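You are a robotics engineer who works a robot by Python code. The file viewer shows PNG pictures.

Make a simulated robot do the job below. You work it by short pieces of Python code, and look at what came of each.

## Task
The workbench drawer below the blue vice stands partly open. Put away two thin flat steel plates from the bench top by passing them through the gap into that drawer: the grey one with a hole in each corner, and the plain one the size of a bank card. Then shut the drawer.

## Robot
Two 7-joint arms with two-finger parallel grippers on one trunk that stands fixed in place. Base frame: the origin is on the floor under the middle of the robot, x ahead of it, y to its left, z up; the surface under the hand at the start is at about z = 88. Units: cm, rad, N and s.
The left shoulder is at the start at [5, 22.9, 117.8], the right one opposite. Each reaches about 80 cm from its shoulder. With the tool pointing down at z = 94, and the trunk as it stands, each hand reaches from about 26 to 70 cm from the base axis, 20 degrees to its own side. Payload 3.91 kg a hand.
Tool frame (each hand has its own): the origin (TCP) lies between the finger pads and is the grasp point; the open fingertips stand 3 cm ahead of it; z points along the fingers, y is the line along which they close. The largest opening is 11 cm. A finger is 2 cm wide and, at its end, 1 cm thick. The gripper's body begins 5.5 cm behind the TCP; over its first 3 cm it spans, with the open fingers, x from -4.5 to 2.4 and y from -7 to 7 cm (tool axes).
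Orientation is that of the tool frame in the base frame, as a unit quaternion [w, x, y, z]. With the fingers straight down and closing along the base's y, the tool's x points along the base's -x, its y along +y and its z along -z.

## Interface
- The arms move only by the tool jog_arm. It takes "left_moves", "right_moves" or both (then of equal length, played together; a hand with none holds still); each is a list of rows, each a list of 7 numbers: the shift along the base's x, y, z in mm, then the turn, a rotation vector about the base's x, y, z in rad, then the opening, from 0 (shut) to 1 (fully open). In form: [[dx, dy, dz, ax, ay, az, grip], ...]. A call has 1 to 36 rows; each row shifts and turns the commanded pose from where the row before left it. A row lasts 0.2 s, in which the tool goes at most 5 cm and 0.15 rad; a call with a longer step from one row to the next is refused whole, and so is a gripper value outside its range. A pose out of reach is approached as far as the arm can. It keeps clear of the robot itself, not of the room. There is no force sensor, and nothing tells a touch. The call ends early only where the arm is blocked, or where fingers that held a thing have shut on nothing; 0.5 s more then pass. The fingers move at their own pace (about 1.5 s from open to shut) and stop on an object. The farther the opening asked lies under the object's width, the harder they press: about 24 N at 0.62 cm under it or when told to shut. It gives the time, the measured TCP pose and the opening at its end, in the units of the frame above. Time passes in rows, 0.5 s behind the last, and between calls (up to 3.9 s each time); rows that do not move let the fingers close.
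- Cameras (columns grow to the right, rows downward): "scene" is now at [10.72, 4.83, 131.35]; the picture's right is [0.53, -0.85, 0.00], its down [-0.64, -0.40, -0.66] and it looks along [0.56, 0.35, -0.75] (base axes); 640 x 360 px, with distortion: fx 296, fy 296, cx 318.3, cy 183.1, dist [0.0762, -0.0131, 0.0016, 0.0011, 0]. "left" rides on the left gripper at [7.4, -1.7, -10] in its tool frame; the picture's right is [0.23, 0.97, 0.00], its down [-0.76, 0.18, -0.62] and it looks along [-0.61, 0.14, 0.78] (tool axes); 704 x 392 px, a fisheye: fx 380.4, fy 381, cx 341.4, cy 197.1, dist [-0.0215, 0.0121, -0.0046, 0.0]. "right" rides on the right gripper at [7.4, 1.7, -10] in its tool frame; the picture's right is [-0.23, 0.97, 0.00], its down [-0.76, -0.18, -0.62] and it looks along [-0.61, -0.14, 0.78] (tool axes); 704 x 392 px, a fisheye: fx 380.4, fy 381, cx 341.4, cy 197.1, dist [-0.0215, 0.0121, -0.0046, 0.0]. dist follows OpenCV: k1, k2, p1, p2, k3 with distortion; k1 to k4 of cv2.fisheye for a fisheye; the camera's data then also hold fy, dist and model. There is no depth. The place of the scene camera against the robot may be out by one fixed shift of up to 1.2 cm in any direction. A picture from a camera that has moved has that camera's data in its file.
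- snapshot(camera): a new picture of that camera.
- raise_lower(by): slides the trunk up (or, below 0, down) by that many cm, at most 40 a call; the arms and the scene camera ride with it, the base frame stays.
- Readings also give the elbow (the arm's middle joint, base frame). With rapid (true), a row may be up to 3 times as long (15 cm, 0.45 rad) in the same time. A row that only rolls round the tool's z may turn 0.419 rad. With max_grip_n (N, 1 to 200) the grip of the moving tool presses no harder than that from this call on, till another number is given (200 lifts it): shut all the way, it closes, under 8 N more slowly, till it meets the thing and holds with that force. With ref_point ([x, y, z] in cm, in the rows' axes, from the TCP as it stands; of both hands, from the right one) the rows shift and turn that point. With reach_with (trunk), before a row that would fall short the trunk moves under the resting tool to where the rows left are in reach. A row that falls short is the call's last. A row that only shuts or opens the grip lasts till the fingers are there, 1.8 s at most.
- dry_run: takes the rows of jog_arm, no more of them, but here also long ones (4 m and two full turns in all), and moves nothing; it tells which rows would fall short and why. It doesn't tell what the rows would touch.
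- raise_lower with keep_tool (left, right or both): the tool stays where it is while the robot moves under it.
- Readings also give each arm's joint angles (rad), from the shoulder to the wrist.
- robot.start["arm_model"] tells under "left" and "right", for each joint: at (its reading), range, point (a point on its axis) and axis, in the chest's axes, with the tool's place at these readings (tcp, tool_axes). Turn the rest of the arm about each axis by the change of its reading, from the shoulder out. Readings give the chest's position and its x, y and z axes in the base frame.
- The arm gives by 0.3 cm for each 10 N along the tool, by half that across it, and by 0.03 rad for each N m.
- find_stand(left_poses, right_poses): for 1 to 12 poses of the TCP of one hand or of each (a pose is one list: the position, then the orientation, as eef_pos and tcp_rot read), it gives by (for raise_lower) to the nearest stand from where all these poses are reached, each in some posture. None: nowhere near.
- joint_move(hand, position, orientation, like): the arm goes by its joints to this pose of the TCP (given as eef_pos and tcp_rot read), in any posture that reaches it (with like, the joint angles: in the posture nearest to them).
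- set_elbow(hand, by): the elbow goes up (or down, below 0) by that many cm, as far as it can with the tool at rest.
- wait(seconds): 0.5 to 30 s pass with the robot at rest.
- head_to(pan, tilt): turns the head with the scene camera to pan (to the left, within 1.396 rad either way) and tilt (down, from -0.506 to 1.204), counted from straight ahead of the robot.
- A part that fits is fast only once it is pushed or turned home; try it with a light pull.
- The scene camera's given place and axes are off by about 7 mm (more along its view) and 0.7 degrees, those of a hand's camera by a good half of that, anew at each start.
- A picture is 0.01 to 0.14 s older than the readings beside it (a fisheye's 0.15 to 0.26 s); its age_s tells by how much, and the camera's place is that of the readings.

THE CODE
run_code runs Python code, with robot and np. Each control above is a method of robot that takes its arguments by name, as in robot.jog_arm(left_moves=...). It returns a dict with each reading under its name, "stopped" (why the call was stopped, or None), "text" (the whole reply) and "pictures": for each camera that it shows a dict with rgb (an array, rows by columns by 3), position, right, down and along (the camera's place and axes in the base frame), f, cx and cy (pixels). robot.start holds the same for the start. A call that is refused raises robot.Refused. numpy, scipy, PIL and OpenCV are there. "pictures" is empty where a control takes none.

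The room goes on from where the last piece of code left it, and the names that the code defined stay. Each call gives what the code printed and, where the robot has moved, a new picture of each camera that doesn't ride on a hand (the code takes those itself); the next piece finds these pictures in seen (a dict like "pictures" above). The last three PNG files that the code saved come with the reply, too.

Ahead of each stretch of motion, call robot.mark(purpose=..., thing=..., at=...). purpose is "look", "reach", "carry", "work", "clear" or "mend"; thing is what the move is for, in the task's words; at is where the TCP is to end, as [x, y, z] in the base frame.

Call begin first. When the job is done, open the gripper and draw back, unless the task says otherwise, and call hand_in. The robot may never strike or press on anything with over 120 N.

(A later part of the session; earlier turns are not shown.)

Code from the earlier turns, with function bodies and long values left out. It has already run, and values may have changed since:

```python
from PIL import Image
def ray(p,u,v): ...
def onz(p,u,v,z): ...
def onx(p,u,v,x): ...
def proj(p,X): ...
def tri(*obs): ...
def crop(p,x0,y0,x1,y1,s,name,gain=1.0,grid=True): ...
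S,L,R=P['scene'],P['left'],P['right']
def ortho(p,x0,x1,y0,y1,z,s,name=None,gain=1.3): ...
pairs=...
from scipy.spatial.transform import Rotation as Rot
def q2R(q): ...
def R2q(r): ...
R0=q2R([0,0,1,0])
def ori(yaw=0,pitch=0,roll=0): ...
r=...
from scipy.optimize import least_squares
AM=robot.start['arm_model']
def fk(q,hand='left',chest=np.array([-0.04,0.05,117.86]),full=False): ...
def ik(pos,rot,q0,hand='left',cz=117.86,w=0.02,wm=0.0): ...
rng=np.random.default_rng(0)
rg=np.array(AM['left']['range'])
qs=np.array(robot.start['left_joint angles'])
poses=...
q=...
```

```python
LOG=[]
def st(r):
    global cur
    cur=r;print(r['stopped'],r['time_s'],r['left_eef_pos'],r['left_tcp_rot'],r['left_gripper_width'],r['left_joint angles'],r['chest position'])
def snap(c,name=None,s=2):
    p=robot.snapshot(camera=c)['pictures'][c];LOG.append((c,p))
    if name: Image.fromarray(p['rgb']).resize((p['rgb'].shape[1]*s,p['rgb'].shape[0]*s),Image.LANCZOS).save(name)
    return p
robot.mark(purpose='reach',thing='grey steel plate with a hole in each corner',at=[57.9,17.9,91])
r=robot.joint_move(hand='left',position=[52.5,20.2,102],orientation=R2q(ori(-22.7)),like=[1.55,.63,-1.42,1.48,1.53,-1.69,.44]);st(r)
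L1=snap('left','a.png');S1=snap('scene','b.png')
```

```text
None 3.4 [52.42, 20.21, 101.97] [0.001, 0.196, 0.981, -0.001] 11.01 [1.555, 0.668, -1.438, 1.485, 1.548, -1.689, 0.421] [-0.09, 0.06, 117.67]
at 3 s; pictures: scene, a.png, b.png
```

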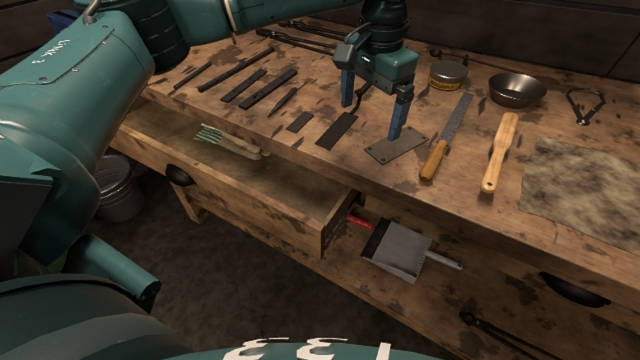

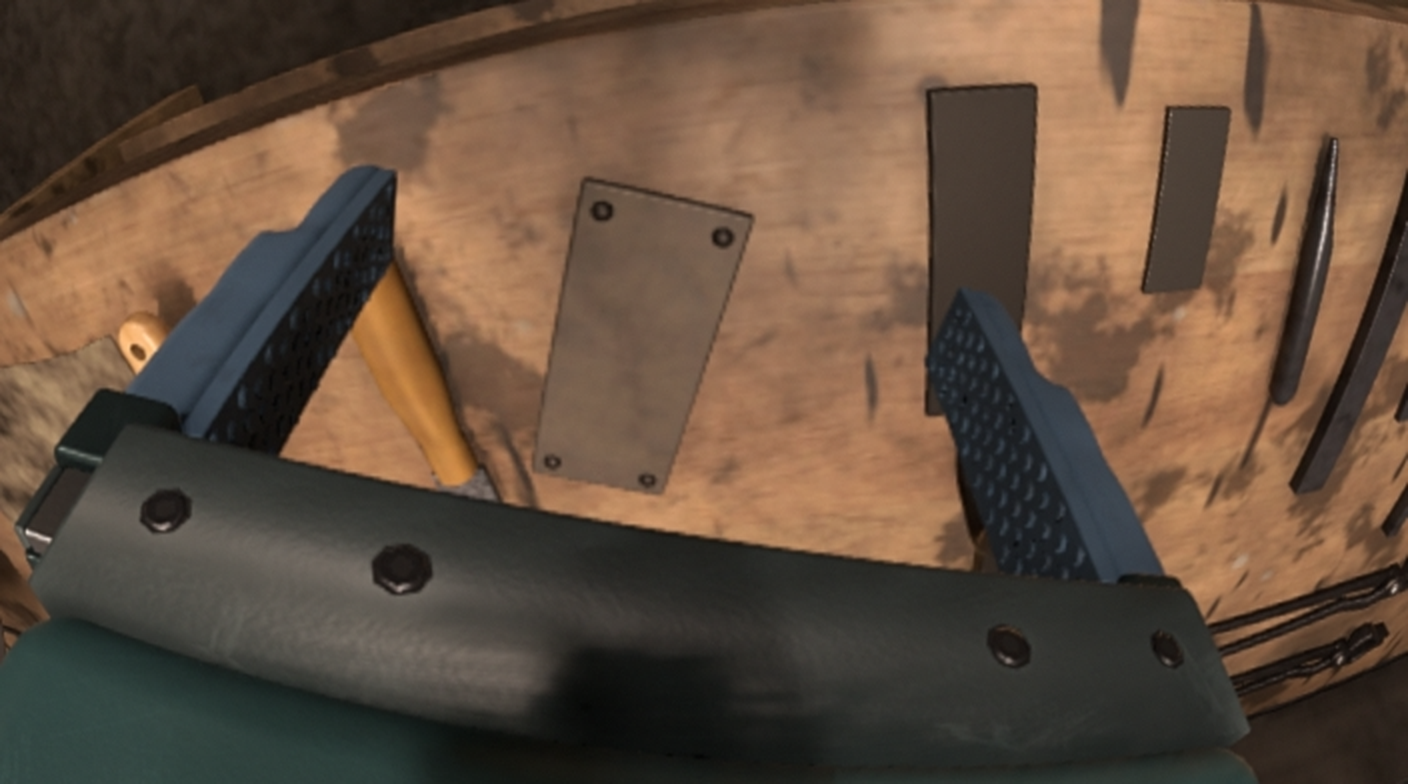

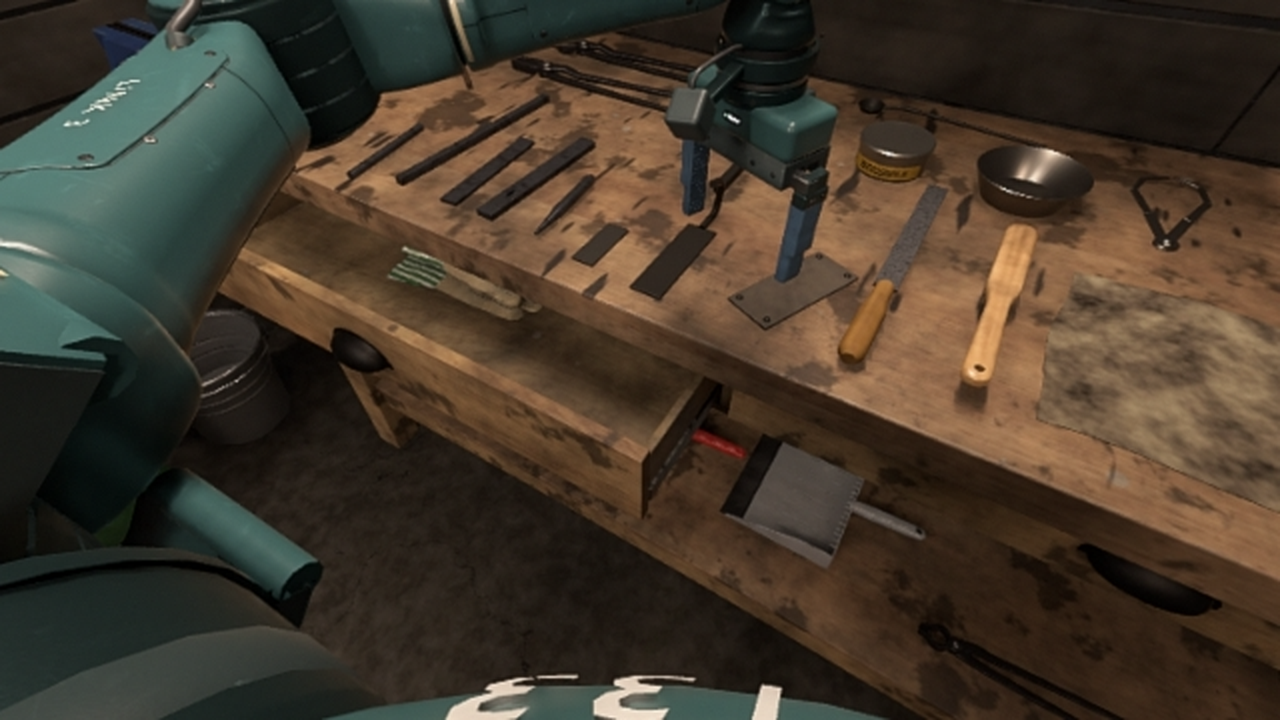

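```python
crop(L1,250,75,400,260,6,'a.png',1.3)
crop(L1,450,0,640,160,6,'b.png',1.3)
crop(S1,320,0,440,150,8,'c.png',1.8)
print({k:v for k,v in L1.items() if k!='rgb'});print({k:v for k,v in S1.items() if k!='rgb'})
```

```text
{'position': array([ 45.01,  21.28, 112.06]), 'right': array([ 0.16,  0.99, -0.  ]), 'down': array([ 0.77, -0.13,  0.62]), 'along': array([ 0.62, -0.1 , -0.78]), 'f': 380.4, 'cx': 341.4, 'cy': 197.1, 'fy': 381.0, 'dist': array([-0.02,  0.01, -0.  ,  0.  ]), 'model': 'fisheye', 'age_s': 0.22}
{'position': array([ 10.71,   4.85, 131.1 ]), 'right': array([ 0.53, -0.85,  0.  ]), 'down': array([-0.64, -0.4 , -0.66]), 'along': array([ 0.56,  0.35, -0.75]), 'f': 296.0, 'cx': 318.3, 'cy': 183.1, 'fy': 296.0, 'dist': array([ 0.08, -0.01,  0.  ,  0.  ,  0.  ]), 'model': 'radial', 'age_s': 0.05}
at 3 s; pictures: a.png, b.png, c.png
```

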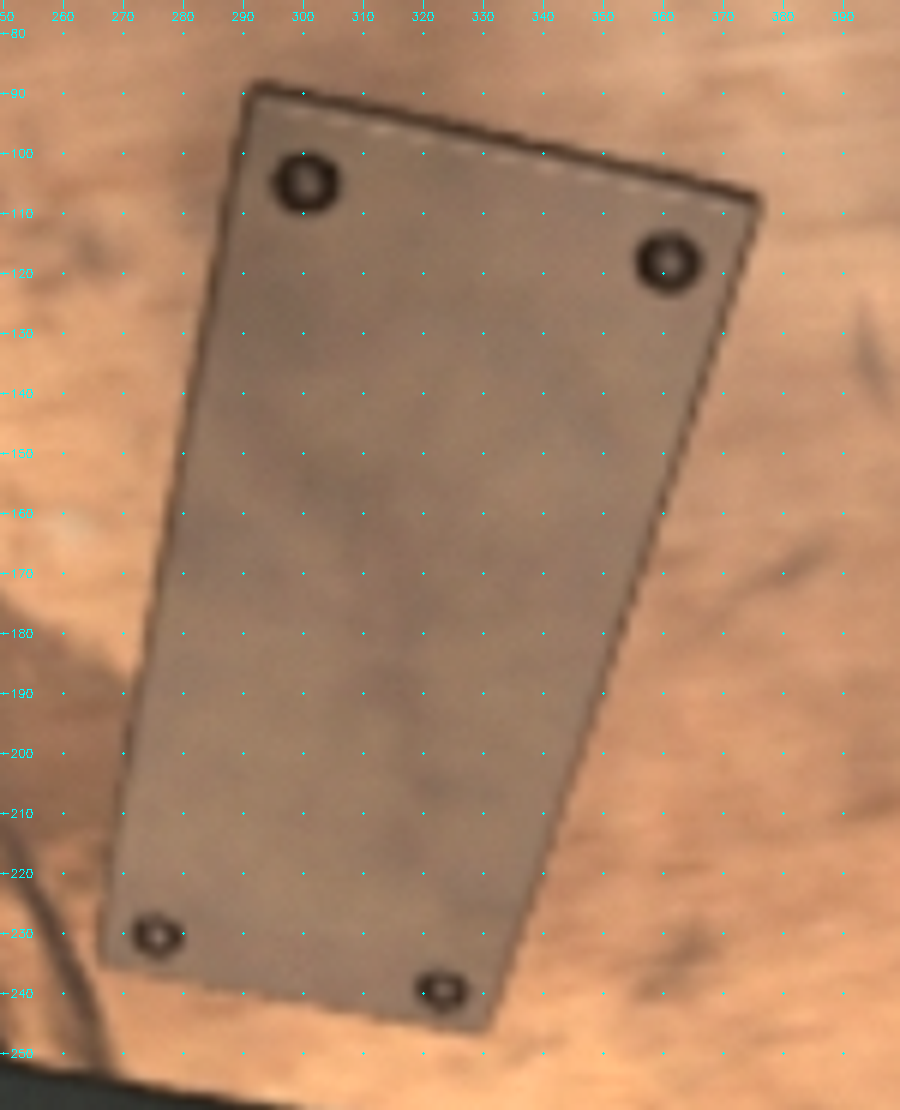

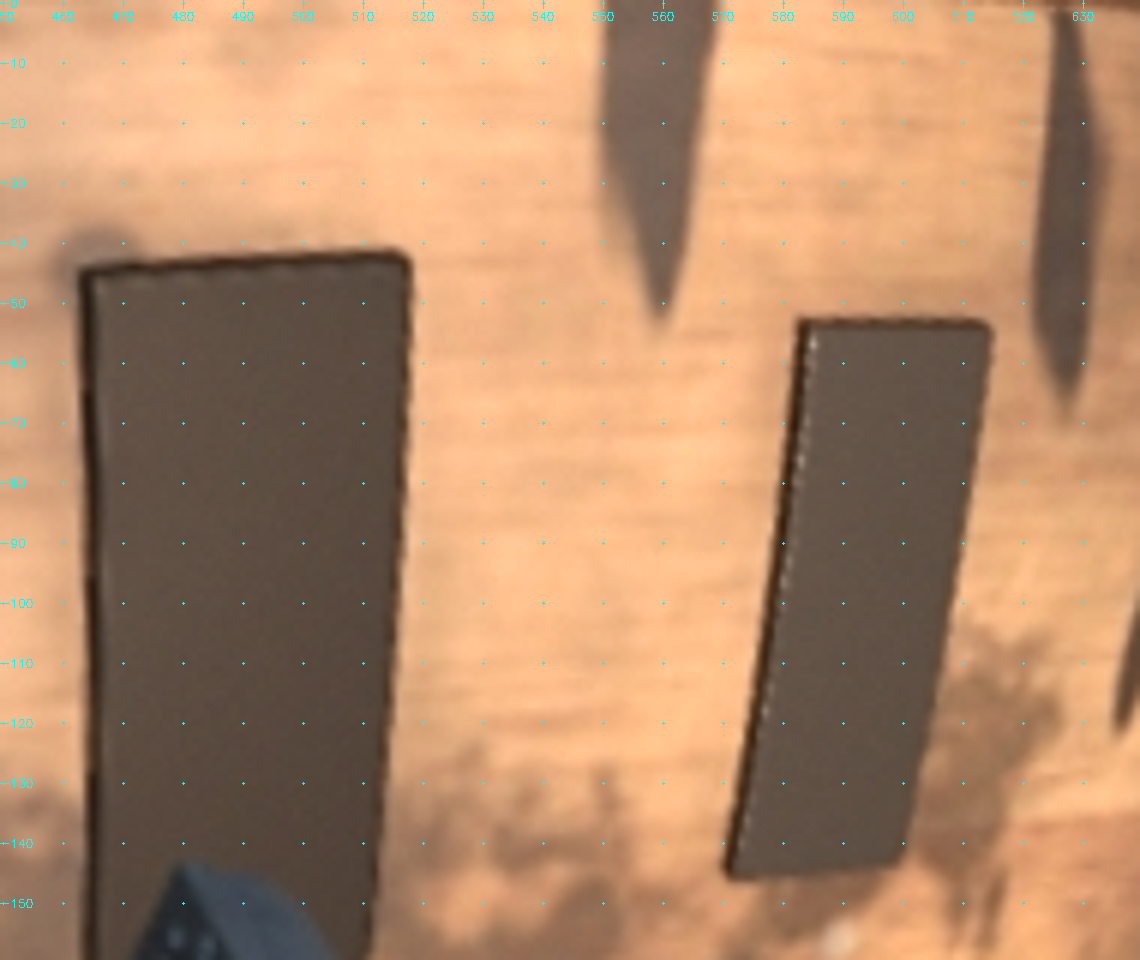

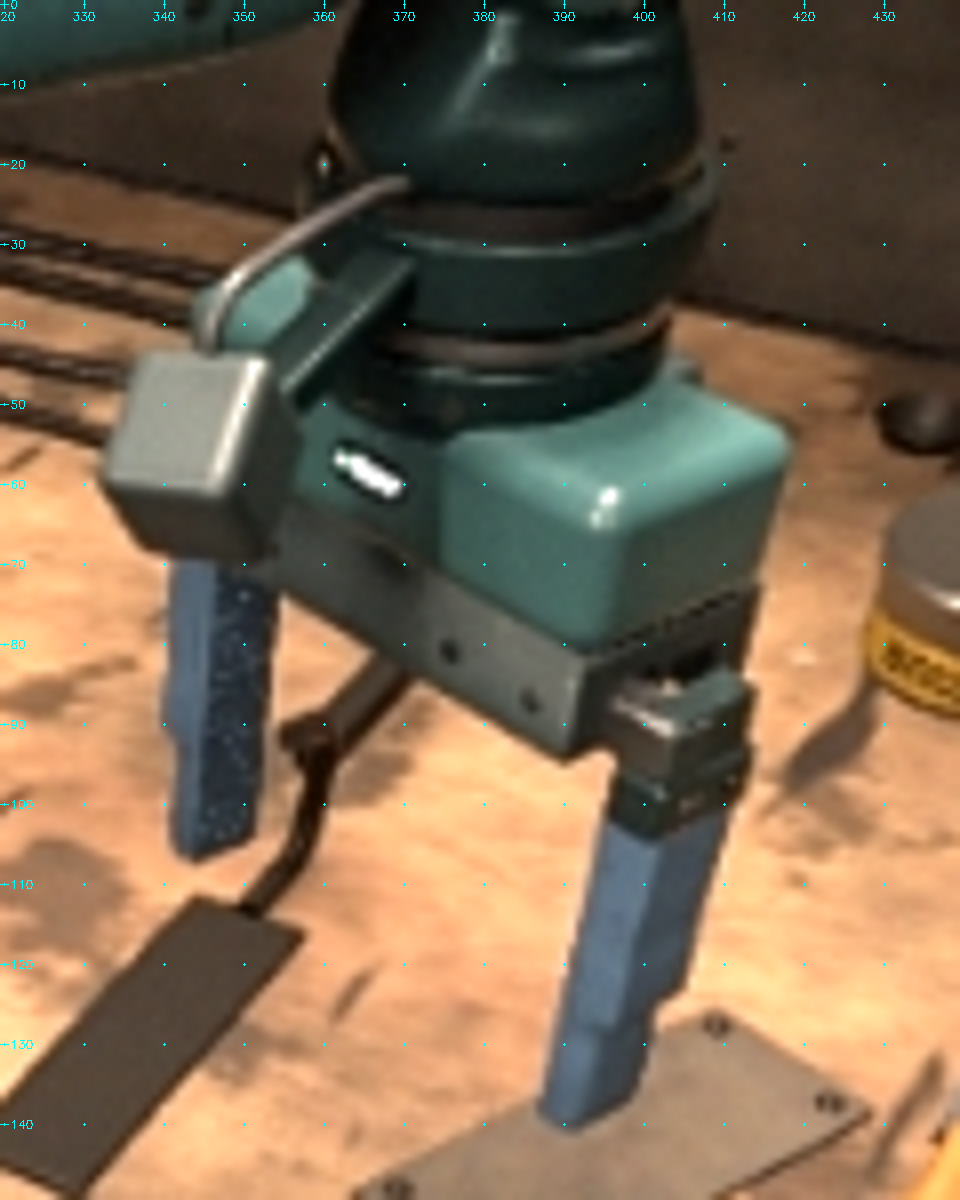

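```python
crop(L1,120,70,220,170,8,'a.png',1.8)
crop(L,440,130,540,230,8,'b.png',1.8)
def T(r):return np.array(r['left_eef_pos']),q2R(r['left_tcp_rot'])
p,Rr=T(cur)
for y in (-5.5,5.5):
    for x in (1,-1): print(x,y,proj(L1,p+Rr.apply([x,y,3])),proj(S1,p+Rr.apply([x,y,3])),proj(S1,p+Rr.apply([x,y*6.5/5.5,3])))
```

```text
1 -5.5 [[211.21  90.57]] [[386.36 137.6 ]] [[390.67 140.78]]
-1 -5.5 [[208.6  134.91]] [[395.06 133.05]] [[399.4  136.14]]
1 5.5 [[478.5  146.62]] [[344.72 106.61]] [[341.38 104.11]]
-1 5.5 [[460.36 183.88]] [[352.99 102.96]] [[349.61 100.53]]
at 3 s; pictures: a.png, b.png
```

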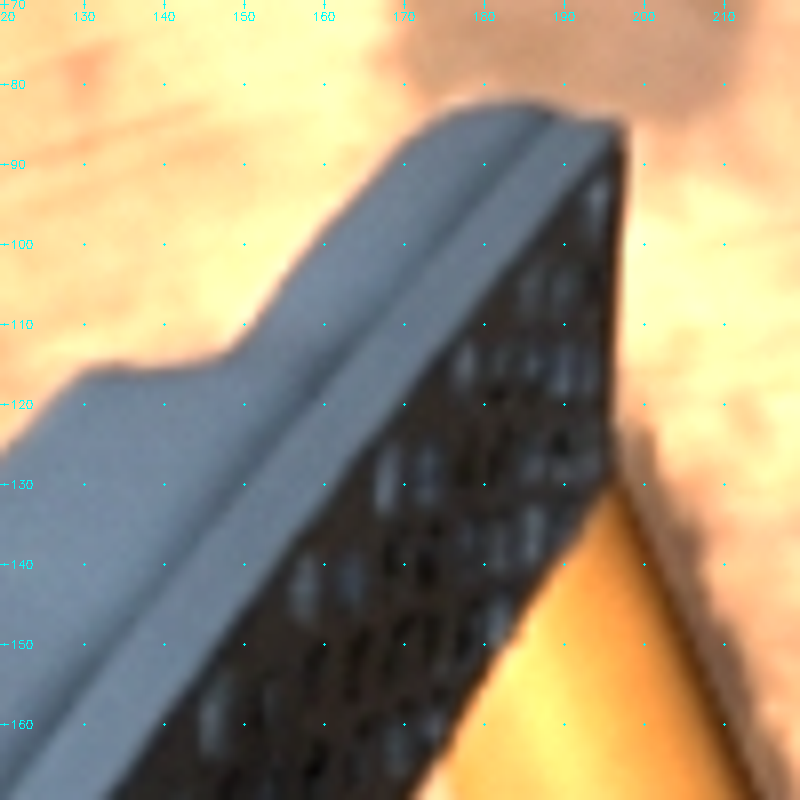

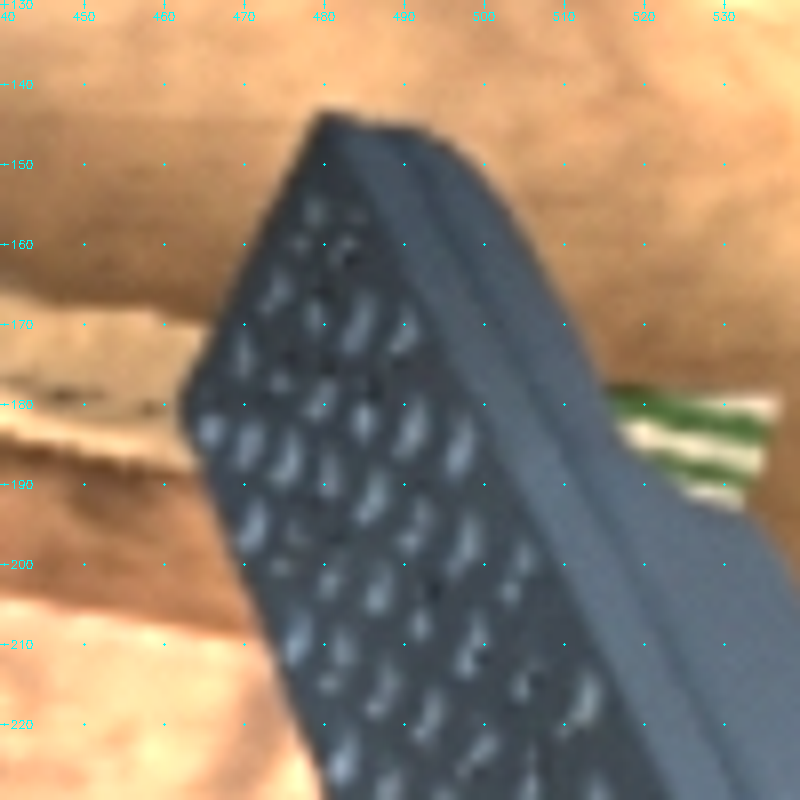

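```python
def corr(p,d):
    B=np.stack([p['right'],p['down'],p['along']],1)
    B2=B@Rot.from_rotvec(d[3:]).as_matrix()
    q=dict(p);q['position']=p['position']+B@d[:3];q['right'],q['down'],q['along']=B2.T
    return q
V={'S':('s',S),'S1':('s',S1),'L':('l',L),'L1':('l',L1),'R':('r',R)}
# name: (height over bench or None, {view:uv})
PT={'snR':(0.05,{'S':(295.5,133.5),'L':(329.5,213.3),'L1':(582.5,52.3)}),
'snL':(0.1,{'S':(285.3,129.5),'L':(352.5,216.5),'L1':(615,53)}),
'sfR':(0.1,{'S':(314,115.7),'L':(317.3,256.3),'L1':(570.3,146.3)}),
'sfL':(0.2,{'S':(304,112),'L':(338.8,260),'L1':(600,143.7)}),
'tnR':(0.05,{'S':(329,150.3),'L':(253,192.5),'L1':(462.5,43.7)}),
'tnL':(0.1,{'S':(314.3,144),'L':(285,198.5),'L1':(518,41)}),
'h1':(.2,{'S':(382.6,160),'L':(166.7,195.6),'L1':(300.7,105)}),
'h2':(.2,{'S':(369,149),'L':(195,211.2),'L1':(361,118.2),'S1':(369.3,148.2)}),
'h3':(.2,{'S':(423,138.2),'L1':(275.7,230.5),'R':(688,117.7),'S1':(423.2,137.2)}),
'h4':(.2,{'S':(408.6,128.5),'L1':(323.1,239.5),'R':(700.5,125.3),'S1':(409.1,127.6)}),
'bnR':(0.05,{'S':(382,165),'L':(164.3,186.5),'L1':(291.3,87.8)}),
'bnL':(0.05,{'S':(363.3,149.7),'L':(204,208),'L1':(376.8,107)}),
'bfR':(.2,{'S':(428.3,139.5),'L1':(265.8,235.3),'R':(681.5,121.5)}),
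'bfL':(.2,{'S':(408.5,126),'L1':(330.7,246.8),'R':(699.3,131.5)}),
'st1':(0,{'S':(303.5,136.7),'L':(313.3,210.3),'L1':(559.8,54)}),
'st2':(0,{'S':(282.5,124.7),'L':(364,226),'L1':(627.5,68)}),
'brush':(None,{'S':(488.6,184.2),'R':(649.5,57.5),'L1':(68.7,175.5)}),
'dTR':(None,{'S':(320,231),'L':(217.7,43.3)}),'dTRi':(None,{'S':(324,225.5),'L':(216,57.5)}),
'dBR':(None,{'S':(320.5,259),'L':(243,20)}),
'dot':(None,{'S':(196.3,164.3),'L':(496.3,112.7)}),
'dTL':(None,{'S':(65.5,102.5),'L':(691.5,184)}),
'cuff':(None,{'S':(193.7,138.5),'L':(537,179)}),}
p1,R1=T(cur);p0,R00=T(robot.start);pr,Rrr=np.array(robot.start['right_eef_pos']),q2R(robot.start['right_tcp_rot'])
KN=[('L1',p1+R1.apply(a),b) for a,b in [([1,-5.5,3],(198,84.7)),([-1,-5.5,3],(196.3,129.5)),([1,5.5,3],(479.7,143.3)),([-1,5.5,3],(461.7,180.5))]]
KN+=[('S1',p1+R1.apply(a),b) for a,b in [([1,-5.5,3],(386.5,138.3)),([1,5.5,3],(343.7,107.2)),([-1,5.5,3],(351.7,103.7))]]
KN+=[('S',p0+R00.apply(a),b) for a,b in [([1,5.5,3],(167.5,94)),([-1,5.5,3],(178.7,87.5))]]
def BA(show=True):
    names=list(PT)
    X0=np.array([tri(*[(V[v][1],*uv) for v,uv in PT[n][1].items()])[0] for n in names])
    def f(x):
        D={'s':x[:6],'l':x[6:12],'r':x[12:18]};zb=x[18];X=x[19:].reshape(-1,3)
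        C={k:corr(p,D[c]) for k,(c,p) in V.items()};res=[]
        for n,Xi in zip(names,X):
            for v,uv in PT[n][1].items(): res+=list((proj(C[v],Xi)[0]-uv)/.7)
            if PT[n][0] is not None: res.append((Xi[2]-zb-PT[n][0])/.05)
        for v,Xk,uv in KN: res+=list((proj(C[v],Xk)[0]-uv)/1.0)
        g=dict(zip(names,X))
        res+=[(g[a][2]-g['dTR'][2])/.05 for a in('dTRi','dot','dTL')]+list((g['dBR'][:2]-g['dTR'][:2])/.05)
        res+=list(x[:3]/.7)+list(x[3:6]/.012)+list(x[6:9]/.4)+list(x[9:12]/.007)+list(x[12:15]/.4)+list(x[15:18]/.007)
        return np.array(res)
    s=least_squares(f,np.r_[np.zeros(18),88,X0.ravel()],loss='soft_l1')
    x=s.x;cov=np.linalg.inv(s.jac.T@s.jac)
    print('rms',np.sqrt((s.fun**2).mean()),'bench z',x[18],'+-',np.sqrt(cov[18,18]))
    for i in range(3): print(x[6*i:6*i+3],np.degrees(x[6*i+3:6*i+6]))
    G=dict(zip(names,x[19:].reshape(-1,3)))
    if show:
        for n in names: print(n,G[n])
    return {'s':x[:6],'l':x[6:12],'r':x[12:18]},x[18],G
D,zb,G=BA()
Lc,Sc,L1c=corr(L,D['l']),corr(S,D['s']),corr(L1,D['l'])
print('edge',[onz(Sc,*a,zb) for a in [(270,139.5),(350,170),(449,212.5)]],[onz(Lc,*a,zb) for a in [(181,157),(260,172),(379,193)]])
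```

```text
rms 0.4651116020292535 bench z 87.86890506919491 +- 0.11088756668590202
[-0.22 -0.07  0.01] [0.16 0.26 0.56]
[ 0.32 -0.07  0.78] [-0.53 -0.27 -0.17]
[-0.19 -0.31 -0.18] [0.02 0.17 0.01]
snR [53.96 37.51 87.91]
snL [53.93 40.5  87.97]
sfR [62.01 37.54 87.96]
sfL [61.97 40.57 88.07]
tnR [53.01 28.05 87.91]
tnL [53.01 31.98 87.97]
h1 [55.89 16.87 88.08]
h2 [57.57 20.74 88.08]
h3 [66.95 12.07 88.09]
h4 [68.64 15.93 88.09]
bnR [54.59 16.5  87.92]
bnL [56.94 21.91 87.92]
bfR [67.44 10.96 88.05]
bfL [69.74 16.36 88.05]
st1 [54.08 35.5  87.86]
st2 [55.2  42.23 87.86]
brush [55.77 -2.01 91.72]
dTR [37.46 21.11 82.3 ]
dTRi [39.14 21.07 82.3 ]
dBR [37.47 21.11 70.63]
dot [38.22 54.99 82.31]
dTL [ 37.25 103.34  82.3 ]
cuff [51.57 74.67 72.02]
edge [array([49.27, 41.37, 87.87]), array([50.05, 21.51, 87.87]), array([49.67,  1.69, 87.87])] [array([49.72, 19.01, 87.87]), array([49.81, 28.6 , 87.87]), array([49.64, 42.55, 87.87])]
at 3 s; pictures: none, as the robot has not moved
```

```python
cmd={'p':np.array([52.5,20.2,102.]),'R':ori(-22.7),'g':1.0}
def rows_from(seq):
    p,Rr=cmd['p'],cmd['R'];rows=[]
    for pp,RR,g in seq:
        rows.append([float(v) for v in np.r_[(np.array(pp)-p)*10,(RR*Rr.inv()).as_rotvec(),np.clip(g,0,1)]]);p,Rr=np.array(pp,float),RR
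    return rows
def play(seq,dry=False,**kw):
    rows=rows_from(seq)
    if dry: print(robot.dry_run(left_moves=rows)['text']);return
    r=robot.jog_arm(left_moves=rows,**kw);st(r)
    cmd.update(p=np.array(seq[-1][0],float),R=seq[-1][1],g=seq[-1][2])
    print('cmd',cmd['p'],'err',np.array(r['left_eef_pos'])-cmd['p'],np.degrees((q2R(r['left_tcp_rot'])*cmd['R'].inv()).as_rotvec()))
    if r['stopped']: print(r['text'])
    return r
from scipy.interpolate import PchipInterpolator, CubicHermiteSpline
def spline(keys):
    # keys: (row, x,y,z,yaw,pitch,grip); starts and ends at rest
    k=np.array(keys,float);t=k[:,0]
    d=PchipInterpolator(t,k[:,1:]).derivative()(t);d[0]=0;d[-1]=0
    c=CubicHermiteSpline(t,k[:,1:],d)
    return [(v[:3],ori(v[3],v[4]),float(v[5])) for v in c(np.arange(1,int(t[-1])+1))]
robot.mark(purpose='reach',thing='grey steel plate with a hole in each corner',at=[58.8,17.9,90.9])
seq=spline([(0,52.5,20.2,102,-22.7,0,1),(5,58.0,18.2,95.5,-23.4,0,.74),(9,58.8,17.9,91.5,-23.5,0,.68)])
r=play(seq)
L2=snap('left','a.png');S2=snap('scene');crop(S2,330,60,450,190,7,'b.png',1.6)
```

```text
None 5.7 [58.95, 17.93, 91.56] [-0.001, 0.203, 0.979, 0.001] 7.56 [1.403, 0.428, -1.508, 1.061, 1.44, -1.494, 0.225] [0.03, 0.06, 117.85]
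cmd [58.8 17.9 91.5] err [0.15 0.03 0.06] [0.14 0.09 0.07]
at 6 s; pictures: scene, a.png, b.png
```

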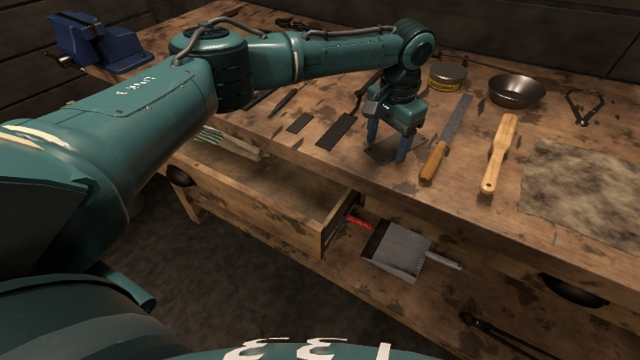

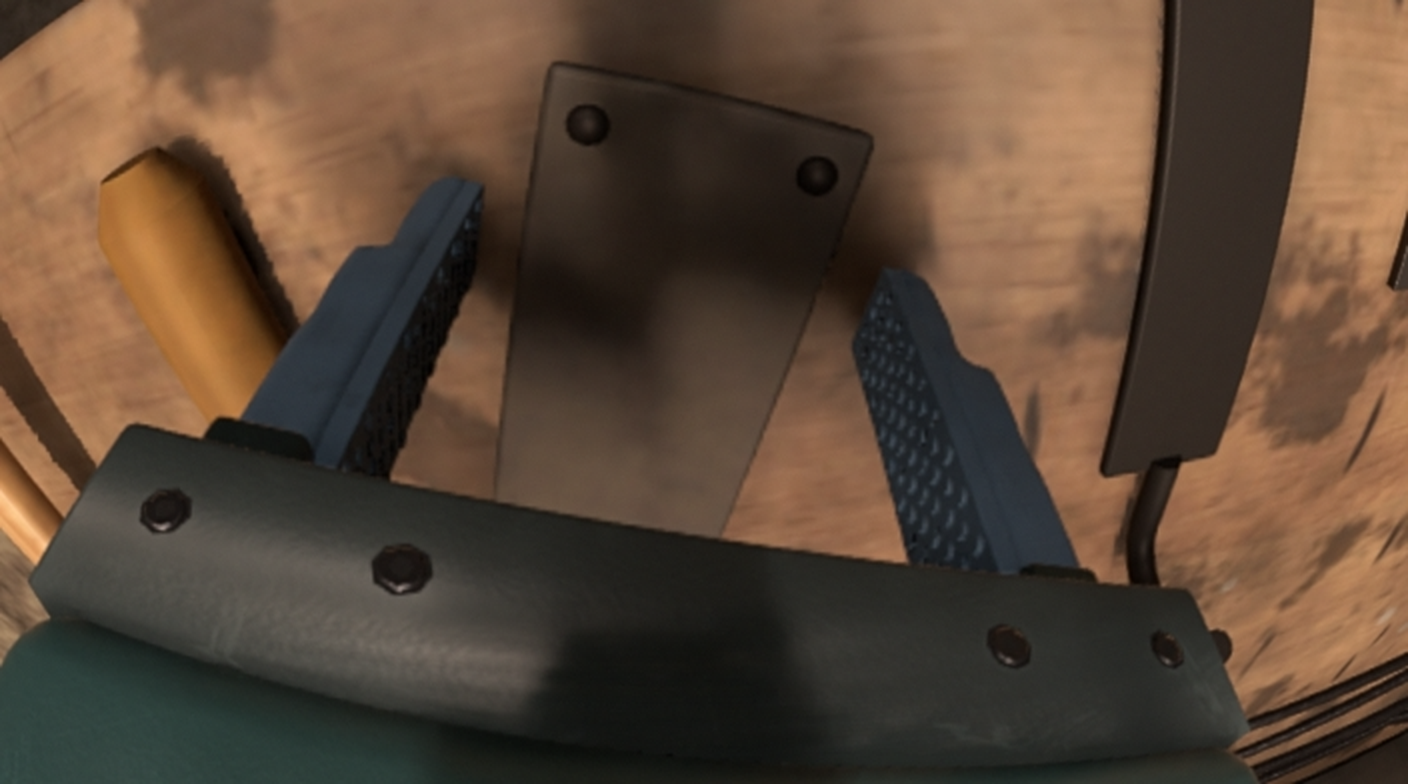

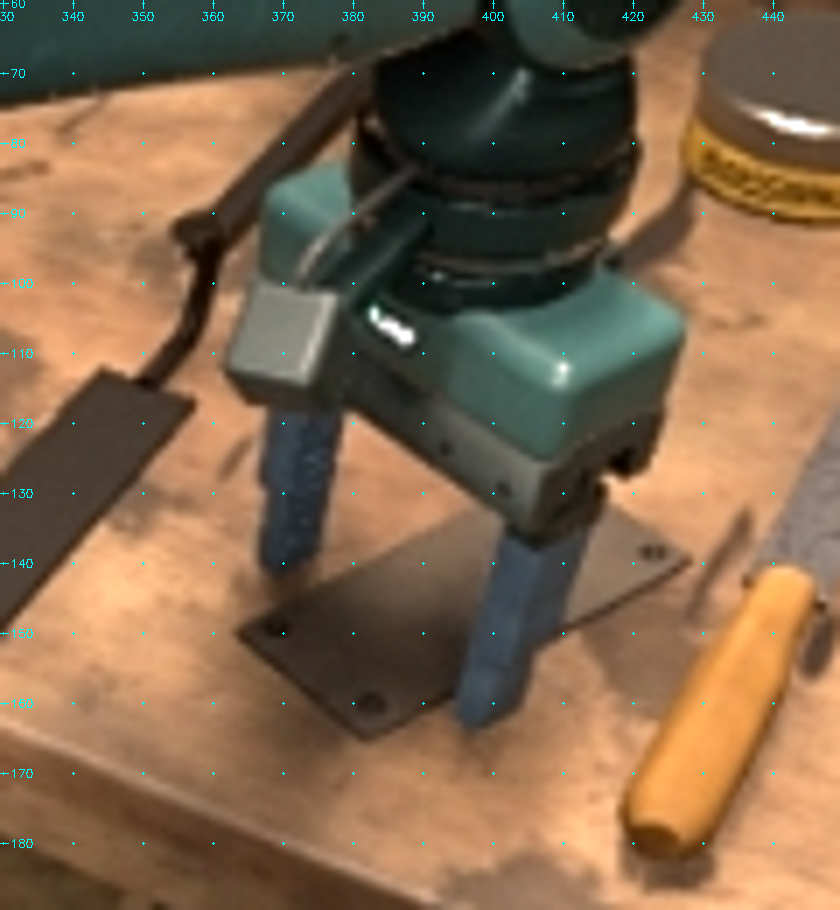

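```python
V['L2']=('l',L2)
PT['h1'][1]['L2']=(293.6,62.2);PT['h2'][1]['L2']=(408.2,87.7)
PT['bnR'][1]['L2']=(274.7,29.8);PT['bnL'][1]['L2']=(437.5,66.5);PT['sfR'][1]['L2']=(694.5,143.7)
D,zb,G=BA()
p2,R2=T(cur)
for n in('bnR','bnL','bfR','bfL'):print(n,R2.inv().apply(G[n]-p2))
```

```text
rms 0.5199456054401312 bench z 87.88104668861956 +- 0.09700402733008577
[-0.12 -0.09  0.01] [0.13 0.13 0.5 ]
[ 0.28 -0.05  0.77] [-0.44 -0.14 -0.23]
[-0.14 -0.28 -0.17] [ 0.04  0.21 -0.04]
snR [53.9  37.54 87.92]
snL [53.86 40.54 87.98]
sfR [61.93 37.62 87.99]
sfL [61.9  40.62 88.08]
tnR [52.97 28.07 87.92]
tnL [52.96 32.01 87.97]
h1 [55.83 16.93 88.09]
h2 [57.52 20.83 88.1 ]
h3 [66.9  12.13 88.1 ]
h4 [68.59 15.99 88.1 ]
bnR [54.54 16.54 87.94]
bnL [56.88 22.01 87.94]
bfR [67.4  11.02 88.06]
bfL [69.69 16.42 88.06]
st1 [54.02 35.53 87.86]
st2 [55.13 42.27 87.87]
brush [55.77 -1.95 91.73]
dTR [37.44 21.13 82.29]
dTRi [39.12 21.1  82.29]
dBR [37.44 21.14 70.58]
dot [38.13 55.03 82.3 ]
dTL [ 37.06 103.47  82.29]
cuff [51.38 74.68 72.08]
bnR [ 3.48 -3.04  3.62]
bnL [3.51 2.91 3.63]
bfR [-10.51  -2.98   3.47]
bfL [-10.46   2.88   3.48]
at 6 s; pictures: none, as the robot has not moved
```

```python
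o=ori(-23.5)
r=play([([58.72,17.87,91.05],o,.66),([58.7,17.86,90.8],o,.62),([58.7,17.86,90.7],o,.62)])
L3=snap('left');crop(L3,200,10,480,220,4,'a.png',2.0)
```

```text
None 6.5 [58.74, 17.84, 91.02] [-0.001, 0.202, 0.979, 0.0] 6.81 [1.393, 0.429, -1.506, 1.063, 1.435, -1.484, 0.229] [-0.01, 0.02, 117.84]
cmd [58.7  17.86 90.7 ] err [ 0.04 -0.02  0.32] [0.02 0.11 0.18]
at 7 s; pictures: scene, a.png
```

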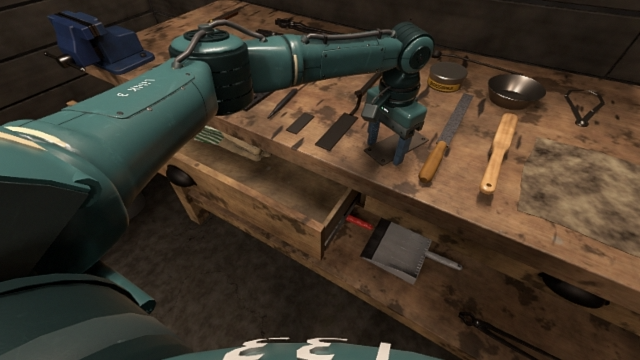

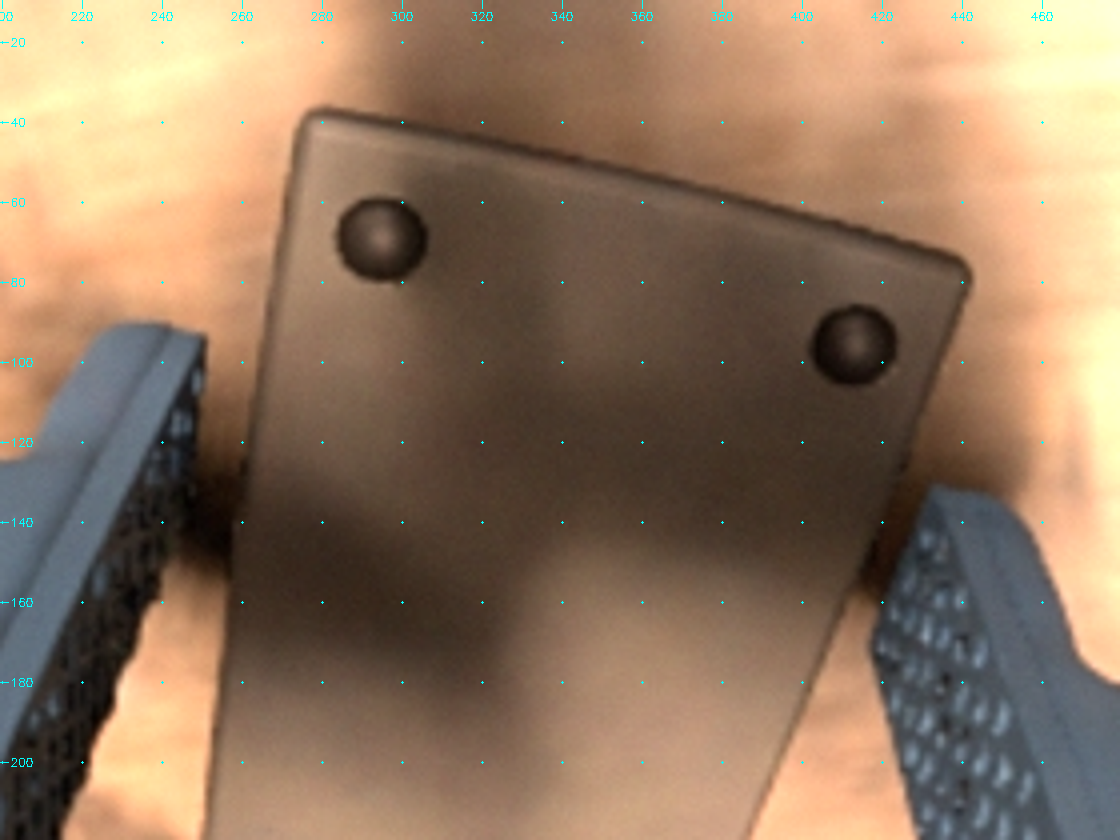

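```python
r=play([([58.7,17.86,90.87],o,.58),([58.7,17.86,90.87],o,0)])
if 5.4<r['left_gripper_width']<6.2:
    robot.mark(purpose='carry',thing='grey steel plate with a hole in each corner',at=[43.5,32,75.3])
    r=play([([58.7,17.86,91.2],o,0),([58.65,17.9,91.9],o,0),([58.5,18.0,92.6],o,0),([58.4,18.1,93.0],o,0)])
L4=snap('left');crop(L4,200,10,480,280,4,'a.png',2.0);S4=snap('scene');crop(S4,330,60,450,190,7,'b.png',1.6)
```

```text
None 7.6 [58.69, 17.8, 91.06] [-0.001, 0.202, 0.979, 0.0] 5.97 [1.393, 0.431, -1.506, 1.072, 1.433, -1.485, 0.234] [0.03, 0.03, 117.83]
cmd [58.7  17.86 90.87] err [-0.01 -0.06  0.19] [0.02 0.11 0.18]
None 8.8 [58.46, 18.15, 93.16] [-0.001, 0.202, 0.979, 0.0] 5.97 [1.421, 0.45, -1.489, 1.103, 1.443, -1.529, 0.244] [-0.08, -0.05, 117.84]
cmd [58.4 18.1 93. ] err [0.06 0.05 0.16] [0.02 0.11 0.18]
at 9 s; pictures: scene, a.png, b.png
```

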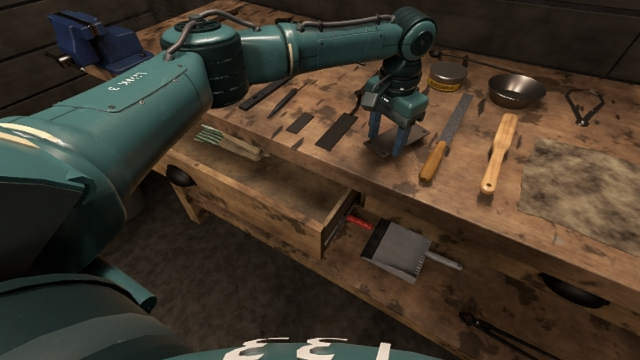

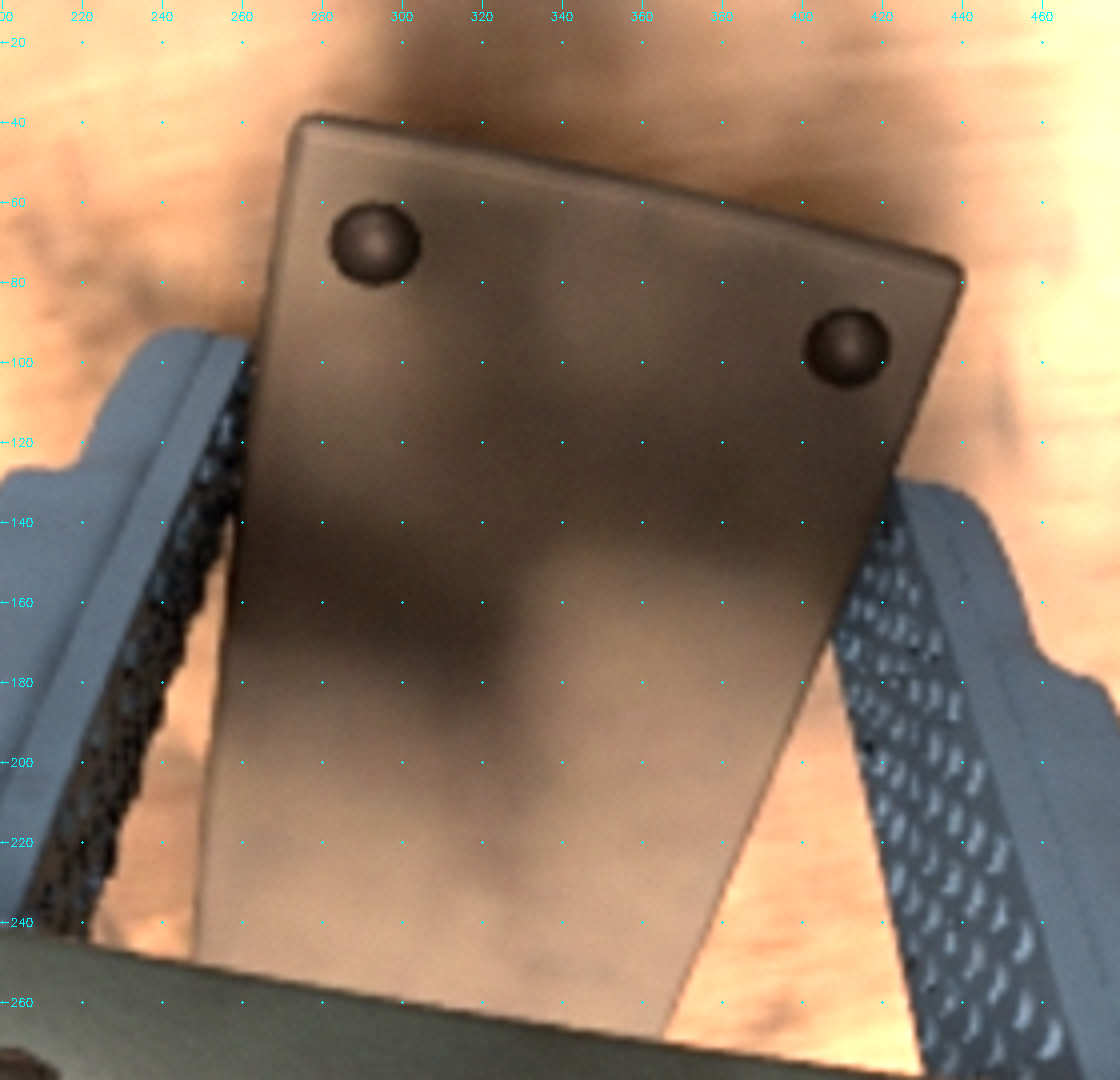

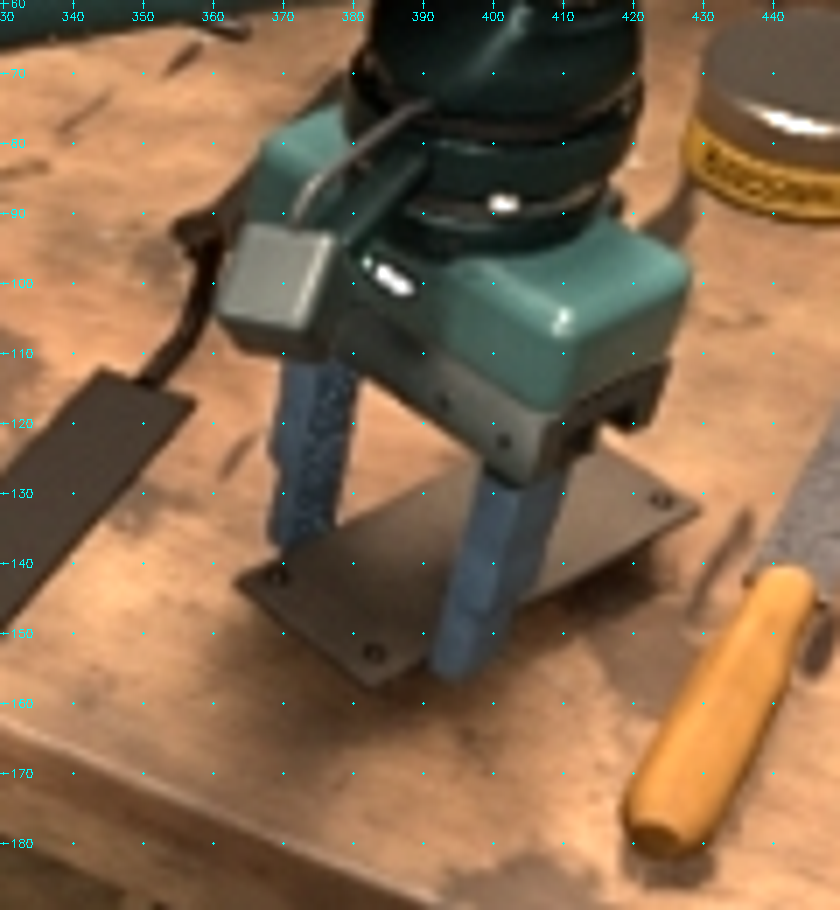

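```python
Lc,Sc=corr(L,D['l']),corr(S,D['s'])
print('edge',[onz(Lc,*a,88) for a in [(181,157),(260,172),(379,193)]],'under',onx(Lc,260,147.7,49.6),onx(Lc,340,162,49.6),onx(Sc,351,188.5,49.8))
for z in (71.5,72,73): print('right wall floor',z,onz(Lc,245.5,64,z),onz(Lc,241,110,z))
print('right wall top',onz(Lc,233.5,61,81),onz(Lc,227,140,81))
def rect(x0,x1,z0,z1,s=.2):
    a=np.arange(x0,x1+1e-6,s);b=np.arange(z0,z1+1e-6,s)
    return np.r_[np.c_[a,a*0+z0],np.c_[a,a*0+z1],np.c_[b*0+x0,b],np.c_[b*0+x1,b]]
HAND=np.r_[rect(-1.2,1.2,-5.5,3),rect(-4.5,2.4,-11,-5.5),rect(-4.7,4.2,-24,-9),rect(5.8,10,-13,-8.8)]
OBS=[(49.6,120,82.6,88),(37.4,39.2,70.6,82.4),(53,120,80.5,83)]
def clear(x,z,pit,shape):
    c,s=np.cos(np.radians(pit)),np.sin(np.radians(pit))
    lx,lz=-shape[:,0],-shape[:,1]
    X=x+c*lx+s*lz;Z=z-s*lx+c*lz;out=[]
    for a,b,cc,d in OBS:
        dx=np.maximum(a-X,X-b);dz=np.maximum(cc-Z,Z-d)
        out.append((np.hypot(np.maximum(dx,0),np.maximum(dz,0))+np.minimum(np.maximum(dx,dz),0)).min())
    return np.array(out+[Z.min()-72])
BIG=np.r_[HAND,rect(-10.75,3.25,2.7,3.1)]
for z in np.arange(93,75,-1.):
    best=max(((min(clear(x,z,p,BIG).min(),2.5)-.015*p,x,p) for x in np.arange(35,45,.25) for p in range(0,42,3)))
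    print(z,best[1:],clear(best[1],z,best[2],BIG))
```

```text
edge [array([49.58, 19.12, 88.  ]), array([49.66, 28.67, 88.  ]), array([49.46, 42.55, 88.  ])] under [49.6  27.78 83.17] [49.6  37.89 82.97] [49.8  20.75 82.76]
right wall floor 71.5 [43.6  22.61 71.5 ] [51.13 22.75 71.5 ]
right wall floor 72 [43.41 22.7  72.  ] [50.86 22.84 72.  ]
right wall floor 73 [43.02 22.89 73.  ] [50.32 23.03 73.  ]
right wall top [39.77 22.92 81.  ] [50.75 23.03 81.  ]
93.0 (np.float64(37.0), 0) [ 2.65  7.5   8.67 17.9 ]
92.0 (np.float64(36.5), 0) [ 2.52  6.5   8.24 16.9 ]
91.0 (np.float64(36.25), 0) [ 2.6   5.5   7.75 15.9 ]
90.0 (np.float64(36.25), 0) [ 2.6   4.5   7.16 14.9 ]
89.0 (np.float64(36.25), 0) [ 2.6   3.5   6.66 13.9 ]
88.0 (np.float64(36.25), 0) [ 2.6   2.5   6.29 12.9 ]
87.0 (np.float64(41.75), 27) [2.29 2.16 3.   7.36]
86.0 (np.float64(42.75), 21) [1.67 1.53 1.47 7.25]
85.0 (np.float64(44.75), 18) [0.84 1.64 0.97 6.73]
84.0 (np.float64(43.75), 9) [0.91 0.86 0.69 7.26]
83.0 (np.float64(43.75), 6) [0.8  0.99 1.18 6.79]
82.0 (np.float64(43.75), 0) [1.35 1.3  1.2  6.9 ]
81.0 (np.float64(43.75), 0) [1.35 1.3  2.2  5.9 ]
80.0 (np.float64(43.75), 0) [1.35 1.3  3.2  4.9 ]
79.0 (np.float64(43.75), 0) [1.15 1.3  4.2  3.9 ]
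78.0 (np.float64(43.75), 0) [1.15 1.3  4.78 2.9 ]
77.0 (np.float64(43.75), 0) [1.15 1.3  4.75 1.9 ]
76.0 (np.float64(43.75), 0) [1.15 1.3  4.75 0.9 ]
at 9 s; pictures: none, as the robot has not moved
```

```python
print('shut drawer corner',tri((Sc,363.5,207),(Lc,217,127)),onz(Sc,363.5,207,70.7),onz(Lc,217,127,70.7),onz(Sc,500,274.5,70.7))
OBS=[(49.6,120,82.9,88),(37.4,39.2,70.6,82.4),(54,120,80.3,83)]
for z in np.arange(88,81,-.5):
    best=max(((min(clear(x,z,p,BIG).min(),1.8)-.01*p,x,p) for x in np.arange(39,45.2,.1) for p in range(0,32,1)))
    print(z,np.round(best[1:],2),clear(best[1],z,best[2],BIG))
crop(S,335,175,395,225,14,'a.png',3.0)
```

```text
shut drawer corner (array([55.13, 19.01, 71.19]), [0.09, 0.09]) [55.6  19.12 70.7 ] [55.33 18.92 70.7 ] [ 54.46 -12.58  70.7 ]
88.0 [39. 20.] [1.81 2.09 5.82 9.41]
87.5 [39.6 20. ] [1.81 1.83 5.22 8.91]
87.0 [40.9 20. ] [1.82 1.8  3.92 8.41]
86.5 [42.3 20. ] [1.81 1.81 2.52 7.91]
86.0 [43.2 20. ] [1.65 1.65 1.7  7.41]
85.5 [43.8 19. ] [1.24 1.33 1.25 7.07]
85.0 [44. 16.] [1.05 0.97 0.95 7.06]
84.5 [44. 13.] [0.85 0.94 0.86 7.06]
84.0 [43.7 10. ] [0.82 0.76 0.85 7.08]
83.5 [43.6  7. ] [0.96 0.8  0.79 7.11]
83.0 [43.7  5. ] [0.94 0.99 0.91 6.97]
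82.5 [43.7  3. ] [1.1  1.09 1.04 6.84]
82.0 [43.8  1. ] [1.2  1.3  1.18 6.71]
81.5 [43.8  0. ] [1.3  1.35 1.5  6.4 ]
at 9 s; pictures: a.png
```

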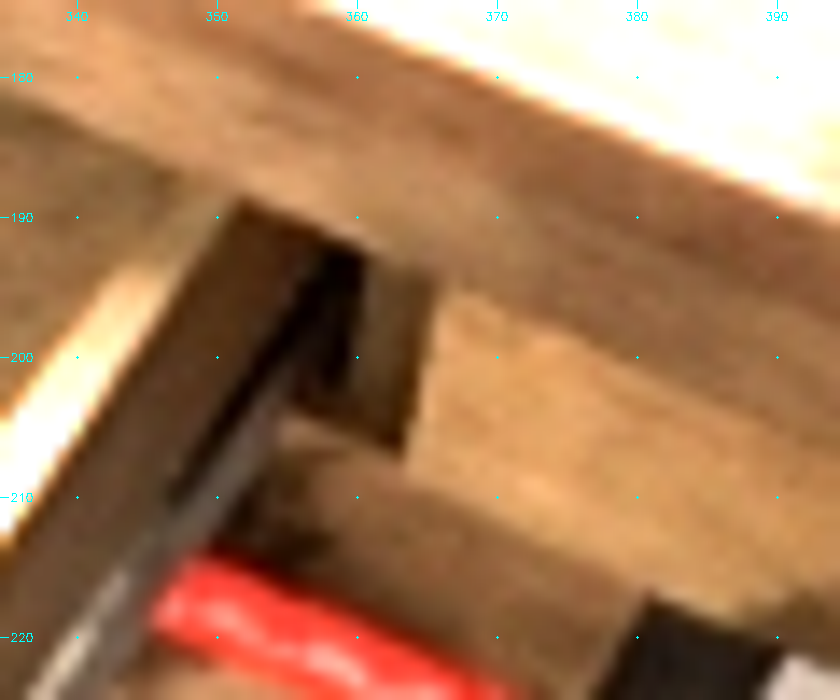

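```python
OBS=[(49.6,120,82.9,88),(37.4,39.2,70.6,82.4),(55.3,120,80.3,83)]
def pit_of(Rr):
    z=Rr.apply([0,0,1]);return np.degrees(np.arctan2(-z[0],-z[2]))
def chk(seq,shape):
    m=9
    for p,Rr,g in seq:
        c=clear(p[0],p[2],pit_of(Rr),shape);m=min(m,c[:3].min());print(np.array(p),round(pit_of(Rr),1),c)
    return m
seqA=spline([(0,58.4,18.1,93,-23.5,0,0),(5,48,25.5,94,-11,1,0),(10,38.3,31,92.6,-1,9,0),(12,37.7,31.5,91,0,14,0),(15,38.6,31.5,88.8,0,19,0)])
m=chk(seqA,BIG)
seqB=spline([(0,38.6,31.5,88.8,0,19,0),(3,41.2,31.5,86.9,0,19,0),(5,42.9,31.5,85.9,0,16.5,0),(7,43.5,31.5,85.1,0,11.5,0),(9,43.65,31.5,84.1,0,5,0),(11,43.7,31.5,82.6,0,0.5,0),(15,43.7,31.5,77.5,0,0,0),(17,43.7,31.5,76.5,0,0,0)])
print();chk(seqB,BIG)
play(seqA+seqB,dry=True)
```

```text
[57.64 18.67 93.1 ] 0.0 [ 2.   16.99  7.   18.  ]
[55.7  20.1  93.35] 0.2 [ 2.22 15.4   7.22 18.22]
[53.11 21.99 93.65] 0.4 [ 2.48 13.41  7.48 18.48]
[50.37 23.92 93.9 ] 0.6 [ 2.67 11.54  7.67 18.67]
[48.  25.5 94. ] 1.0 [ 2.72 10.17  7.72 18.72]
[45.78 26.82 93.93] 1.7 [ 2.5   9.12  7.5  18.5 ]
[43.37 28.17 93.72] 3.1 [ 2.05  8.43  7.18 18.05]
[41.09 29.4  93.41] 4.9 [ 1.41  8.04  7.43 17.41]
[39.29 30.39 93.03] 6.9 [ 0.66  7.46  8.04 16.66]
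[38.3 31.  92.6] 9.0 [ 1.13  6.83  8.41 15.86]
[37.88 31.34 91.88] 11.5 [ 1.72  5.93  8.36 14.7 ]
[37.7 31.5 91. ] 14.0 [ 2.12  4.88  8.27 13.39]
[37.93 31.5  90.09] 16.2 [ 2.1   3.93  7.94 12.11]
[38.37 31.5  89.2 ] 18.2 [ 1.86  3.1   7.57 10.9 ]
[38.6 31.5 88.8] 19.0 [ 1.72  2.76  7.41 10.37]

[39.08 31.5  88.43] 19.0 [ 1.34  2.57  6.93 10.  ]
[40.14 31.5  87.64] 19.0 [1.3  2.16 5.87 9.21]
[41.2 31.5 86.9] 19.0 [1.66 1.81 4.81 8.47]
[42.15 31.5  86.37] 18.2 [1.72 1.6  3.77 8.08]
[42.9 31.5 85.9] 16.5 [1.73 1.31 2.86 7.87]
[43.28 31.5  85.5 ] 14.3 [1.74 0.91 2.27 7.84]
[43.5 31.5 85.1] 11.5 [1.7  0.59 1.8  7.92]
[43.6  31.5  84.64] 8.2 [1.63 0.74 1.45 8.04]
[43.65 31.5  84.1 ] 5.0 [1.54 0.94 1.18 8.07]
[43.68 31.5  83.43] 2.2 [1.43 1.12 0.97 7.93]
[43.7 31.5 82.6] 0.5 [1.35 1.22 1.   7.41]
[43.7  31.5  81.42] 0.3 [1.37 1.24 1.85 6.26]
[43.7  31.5  79.93] 0.1 [1.38 1.24 3.21 4.81]
[43.7  31.5  78.51] 0.0 [1.2  1.25 4.58 3.4 ]
[43.7 31.5 77.5] -0.0 [1.2  1.25 5.57 2.4 ]
[43.7  31.5  76.83] -0.0 [1.2  1.25 6.23 1.73]
[43.7 31.5 76.5] -0.0 [1.2  1.25 6.56 1.4 ]
every row is in reach
at 9 s; pictures: scene
```

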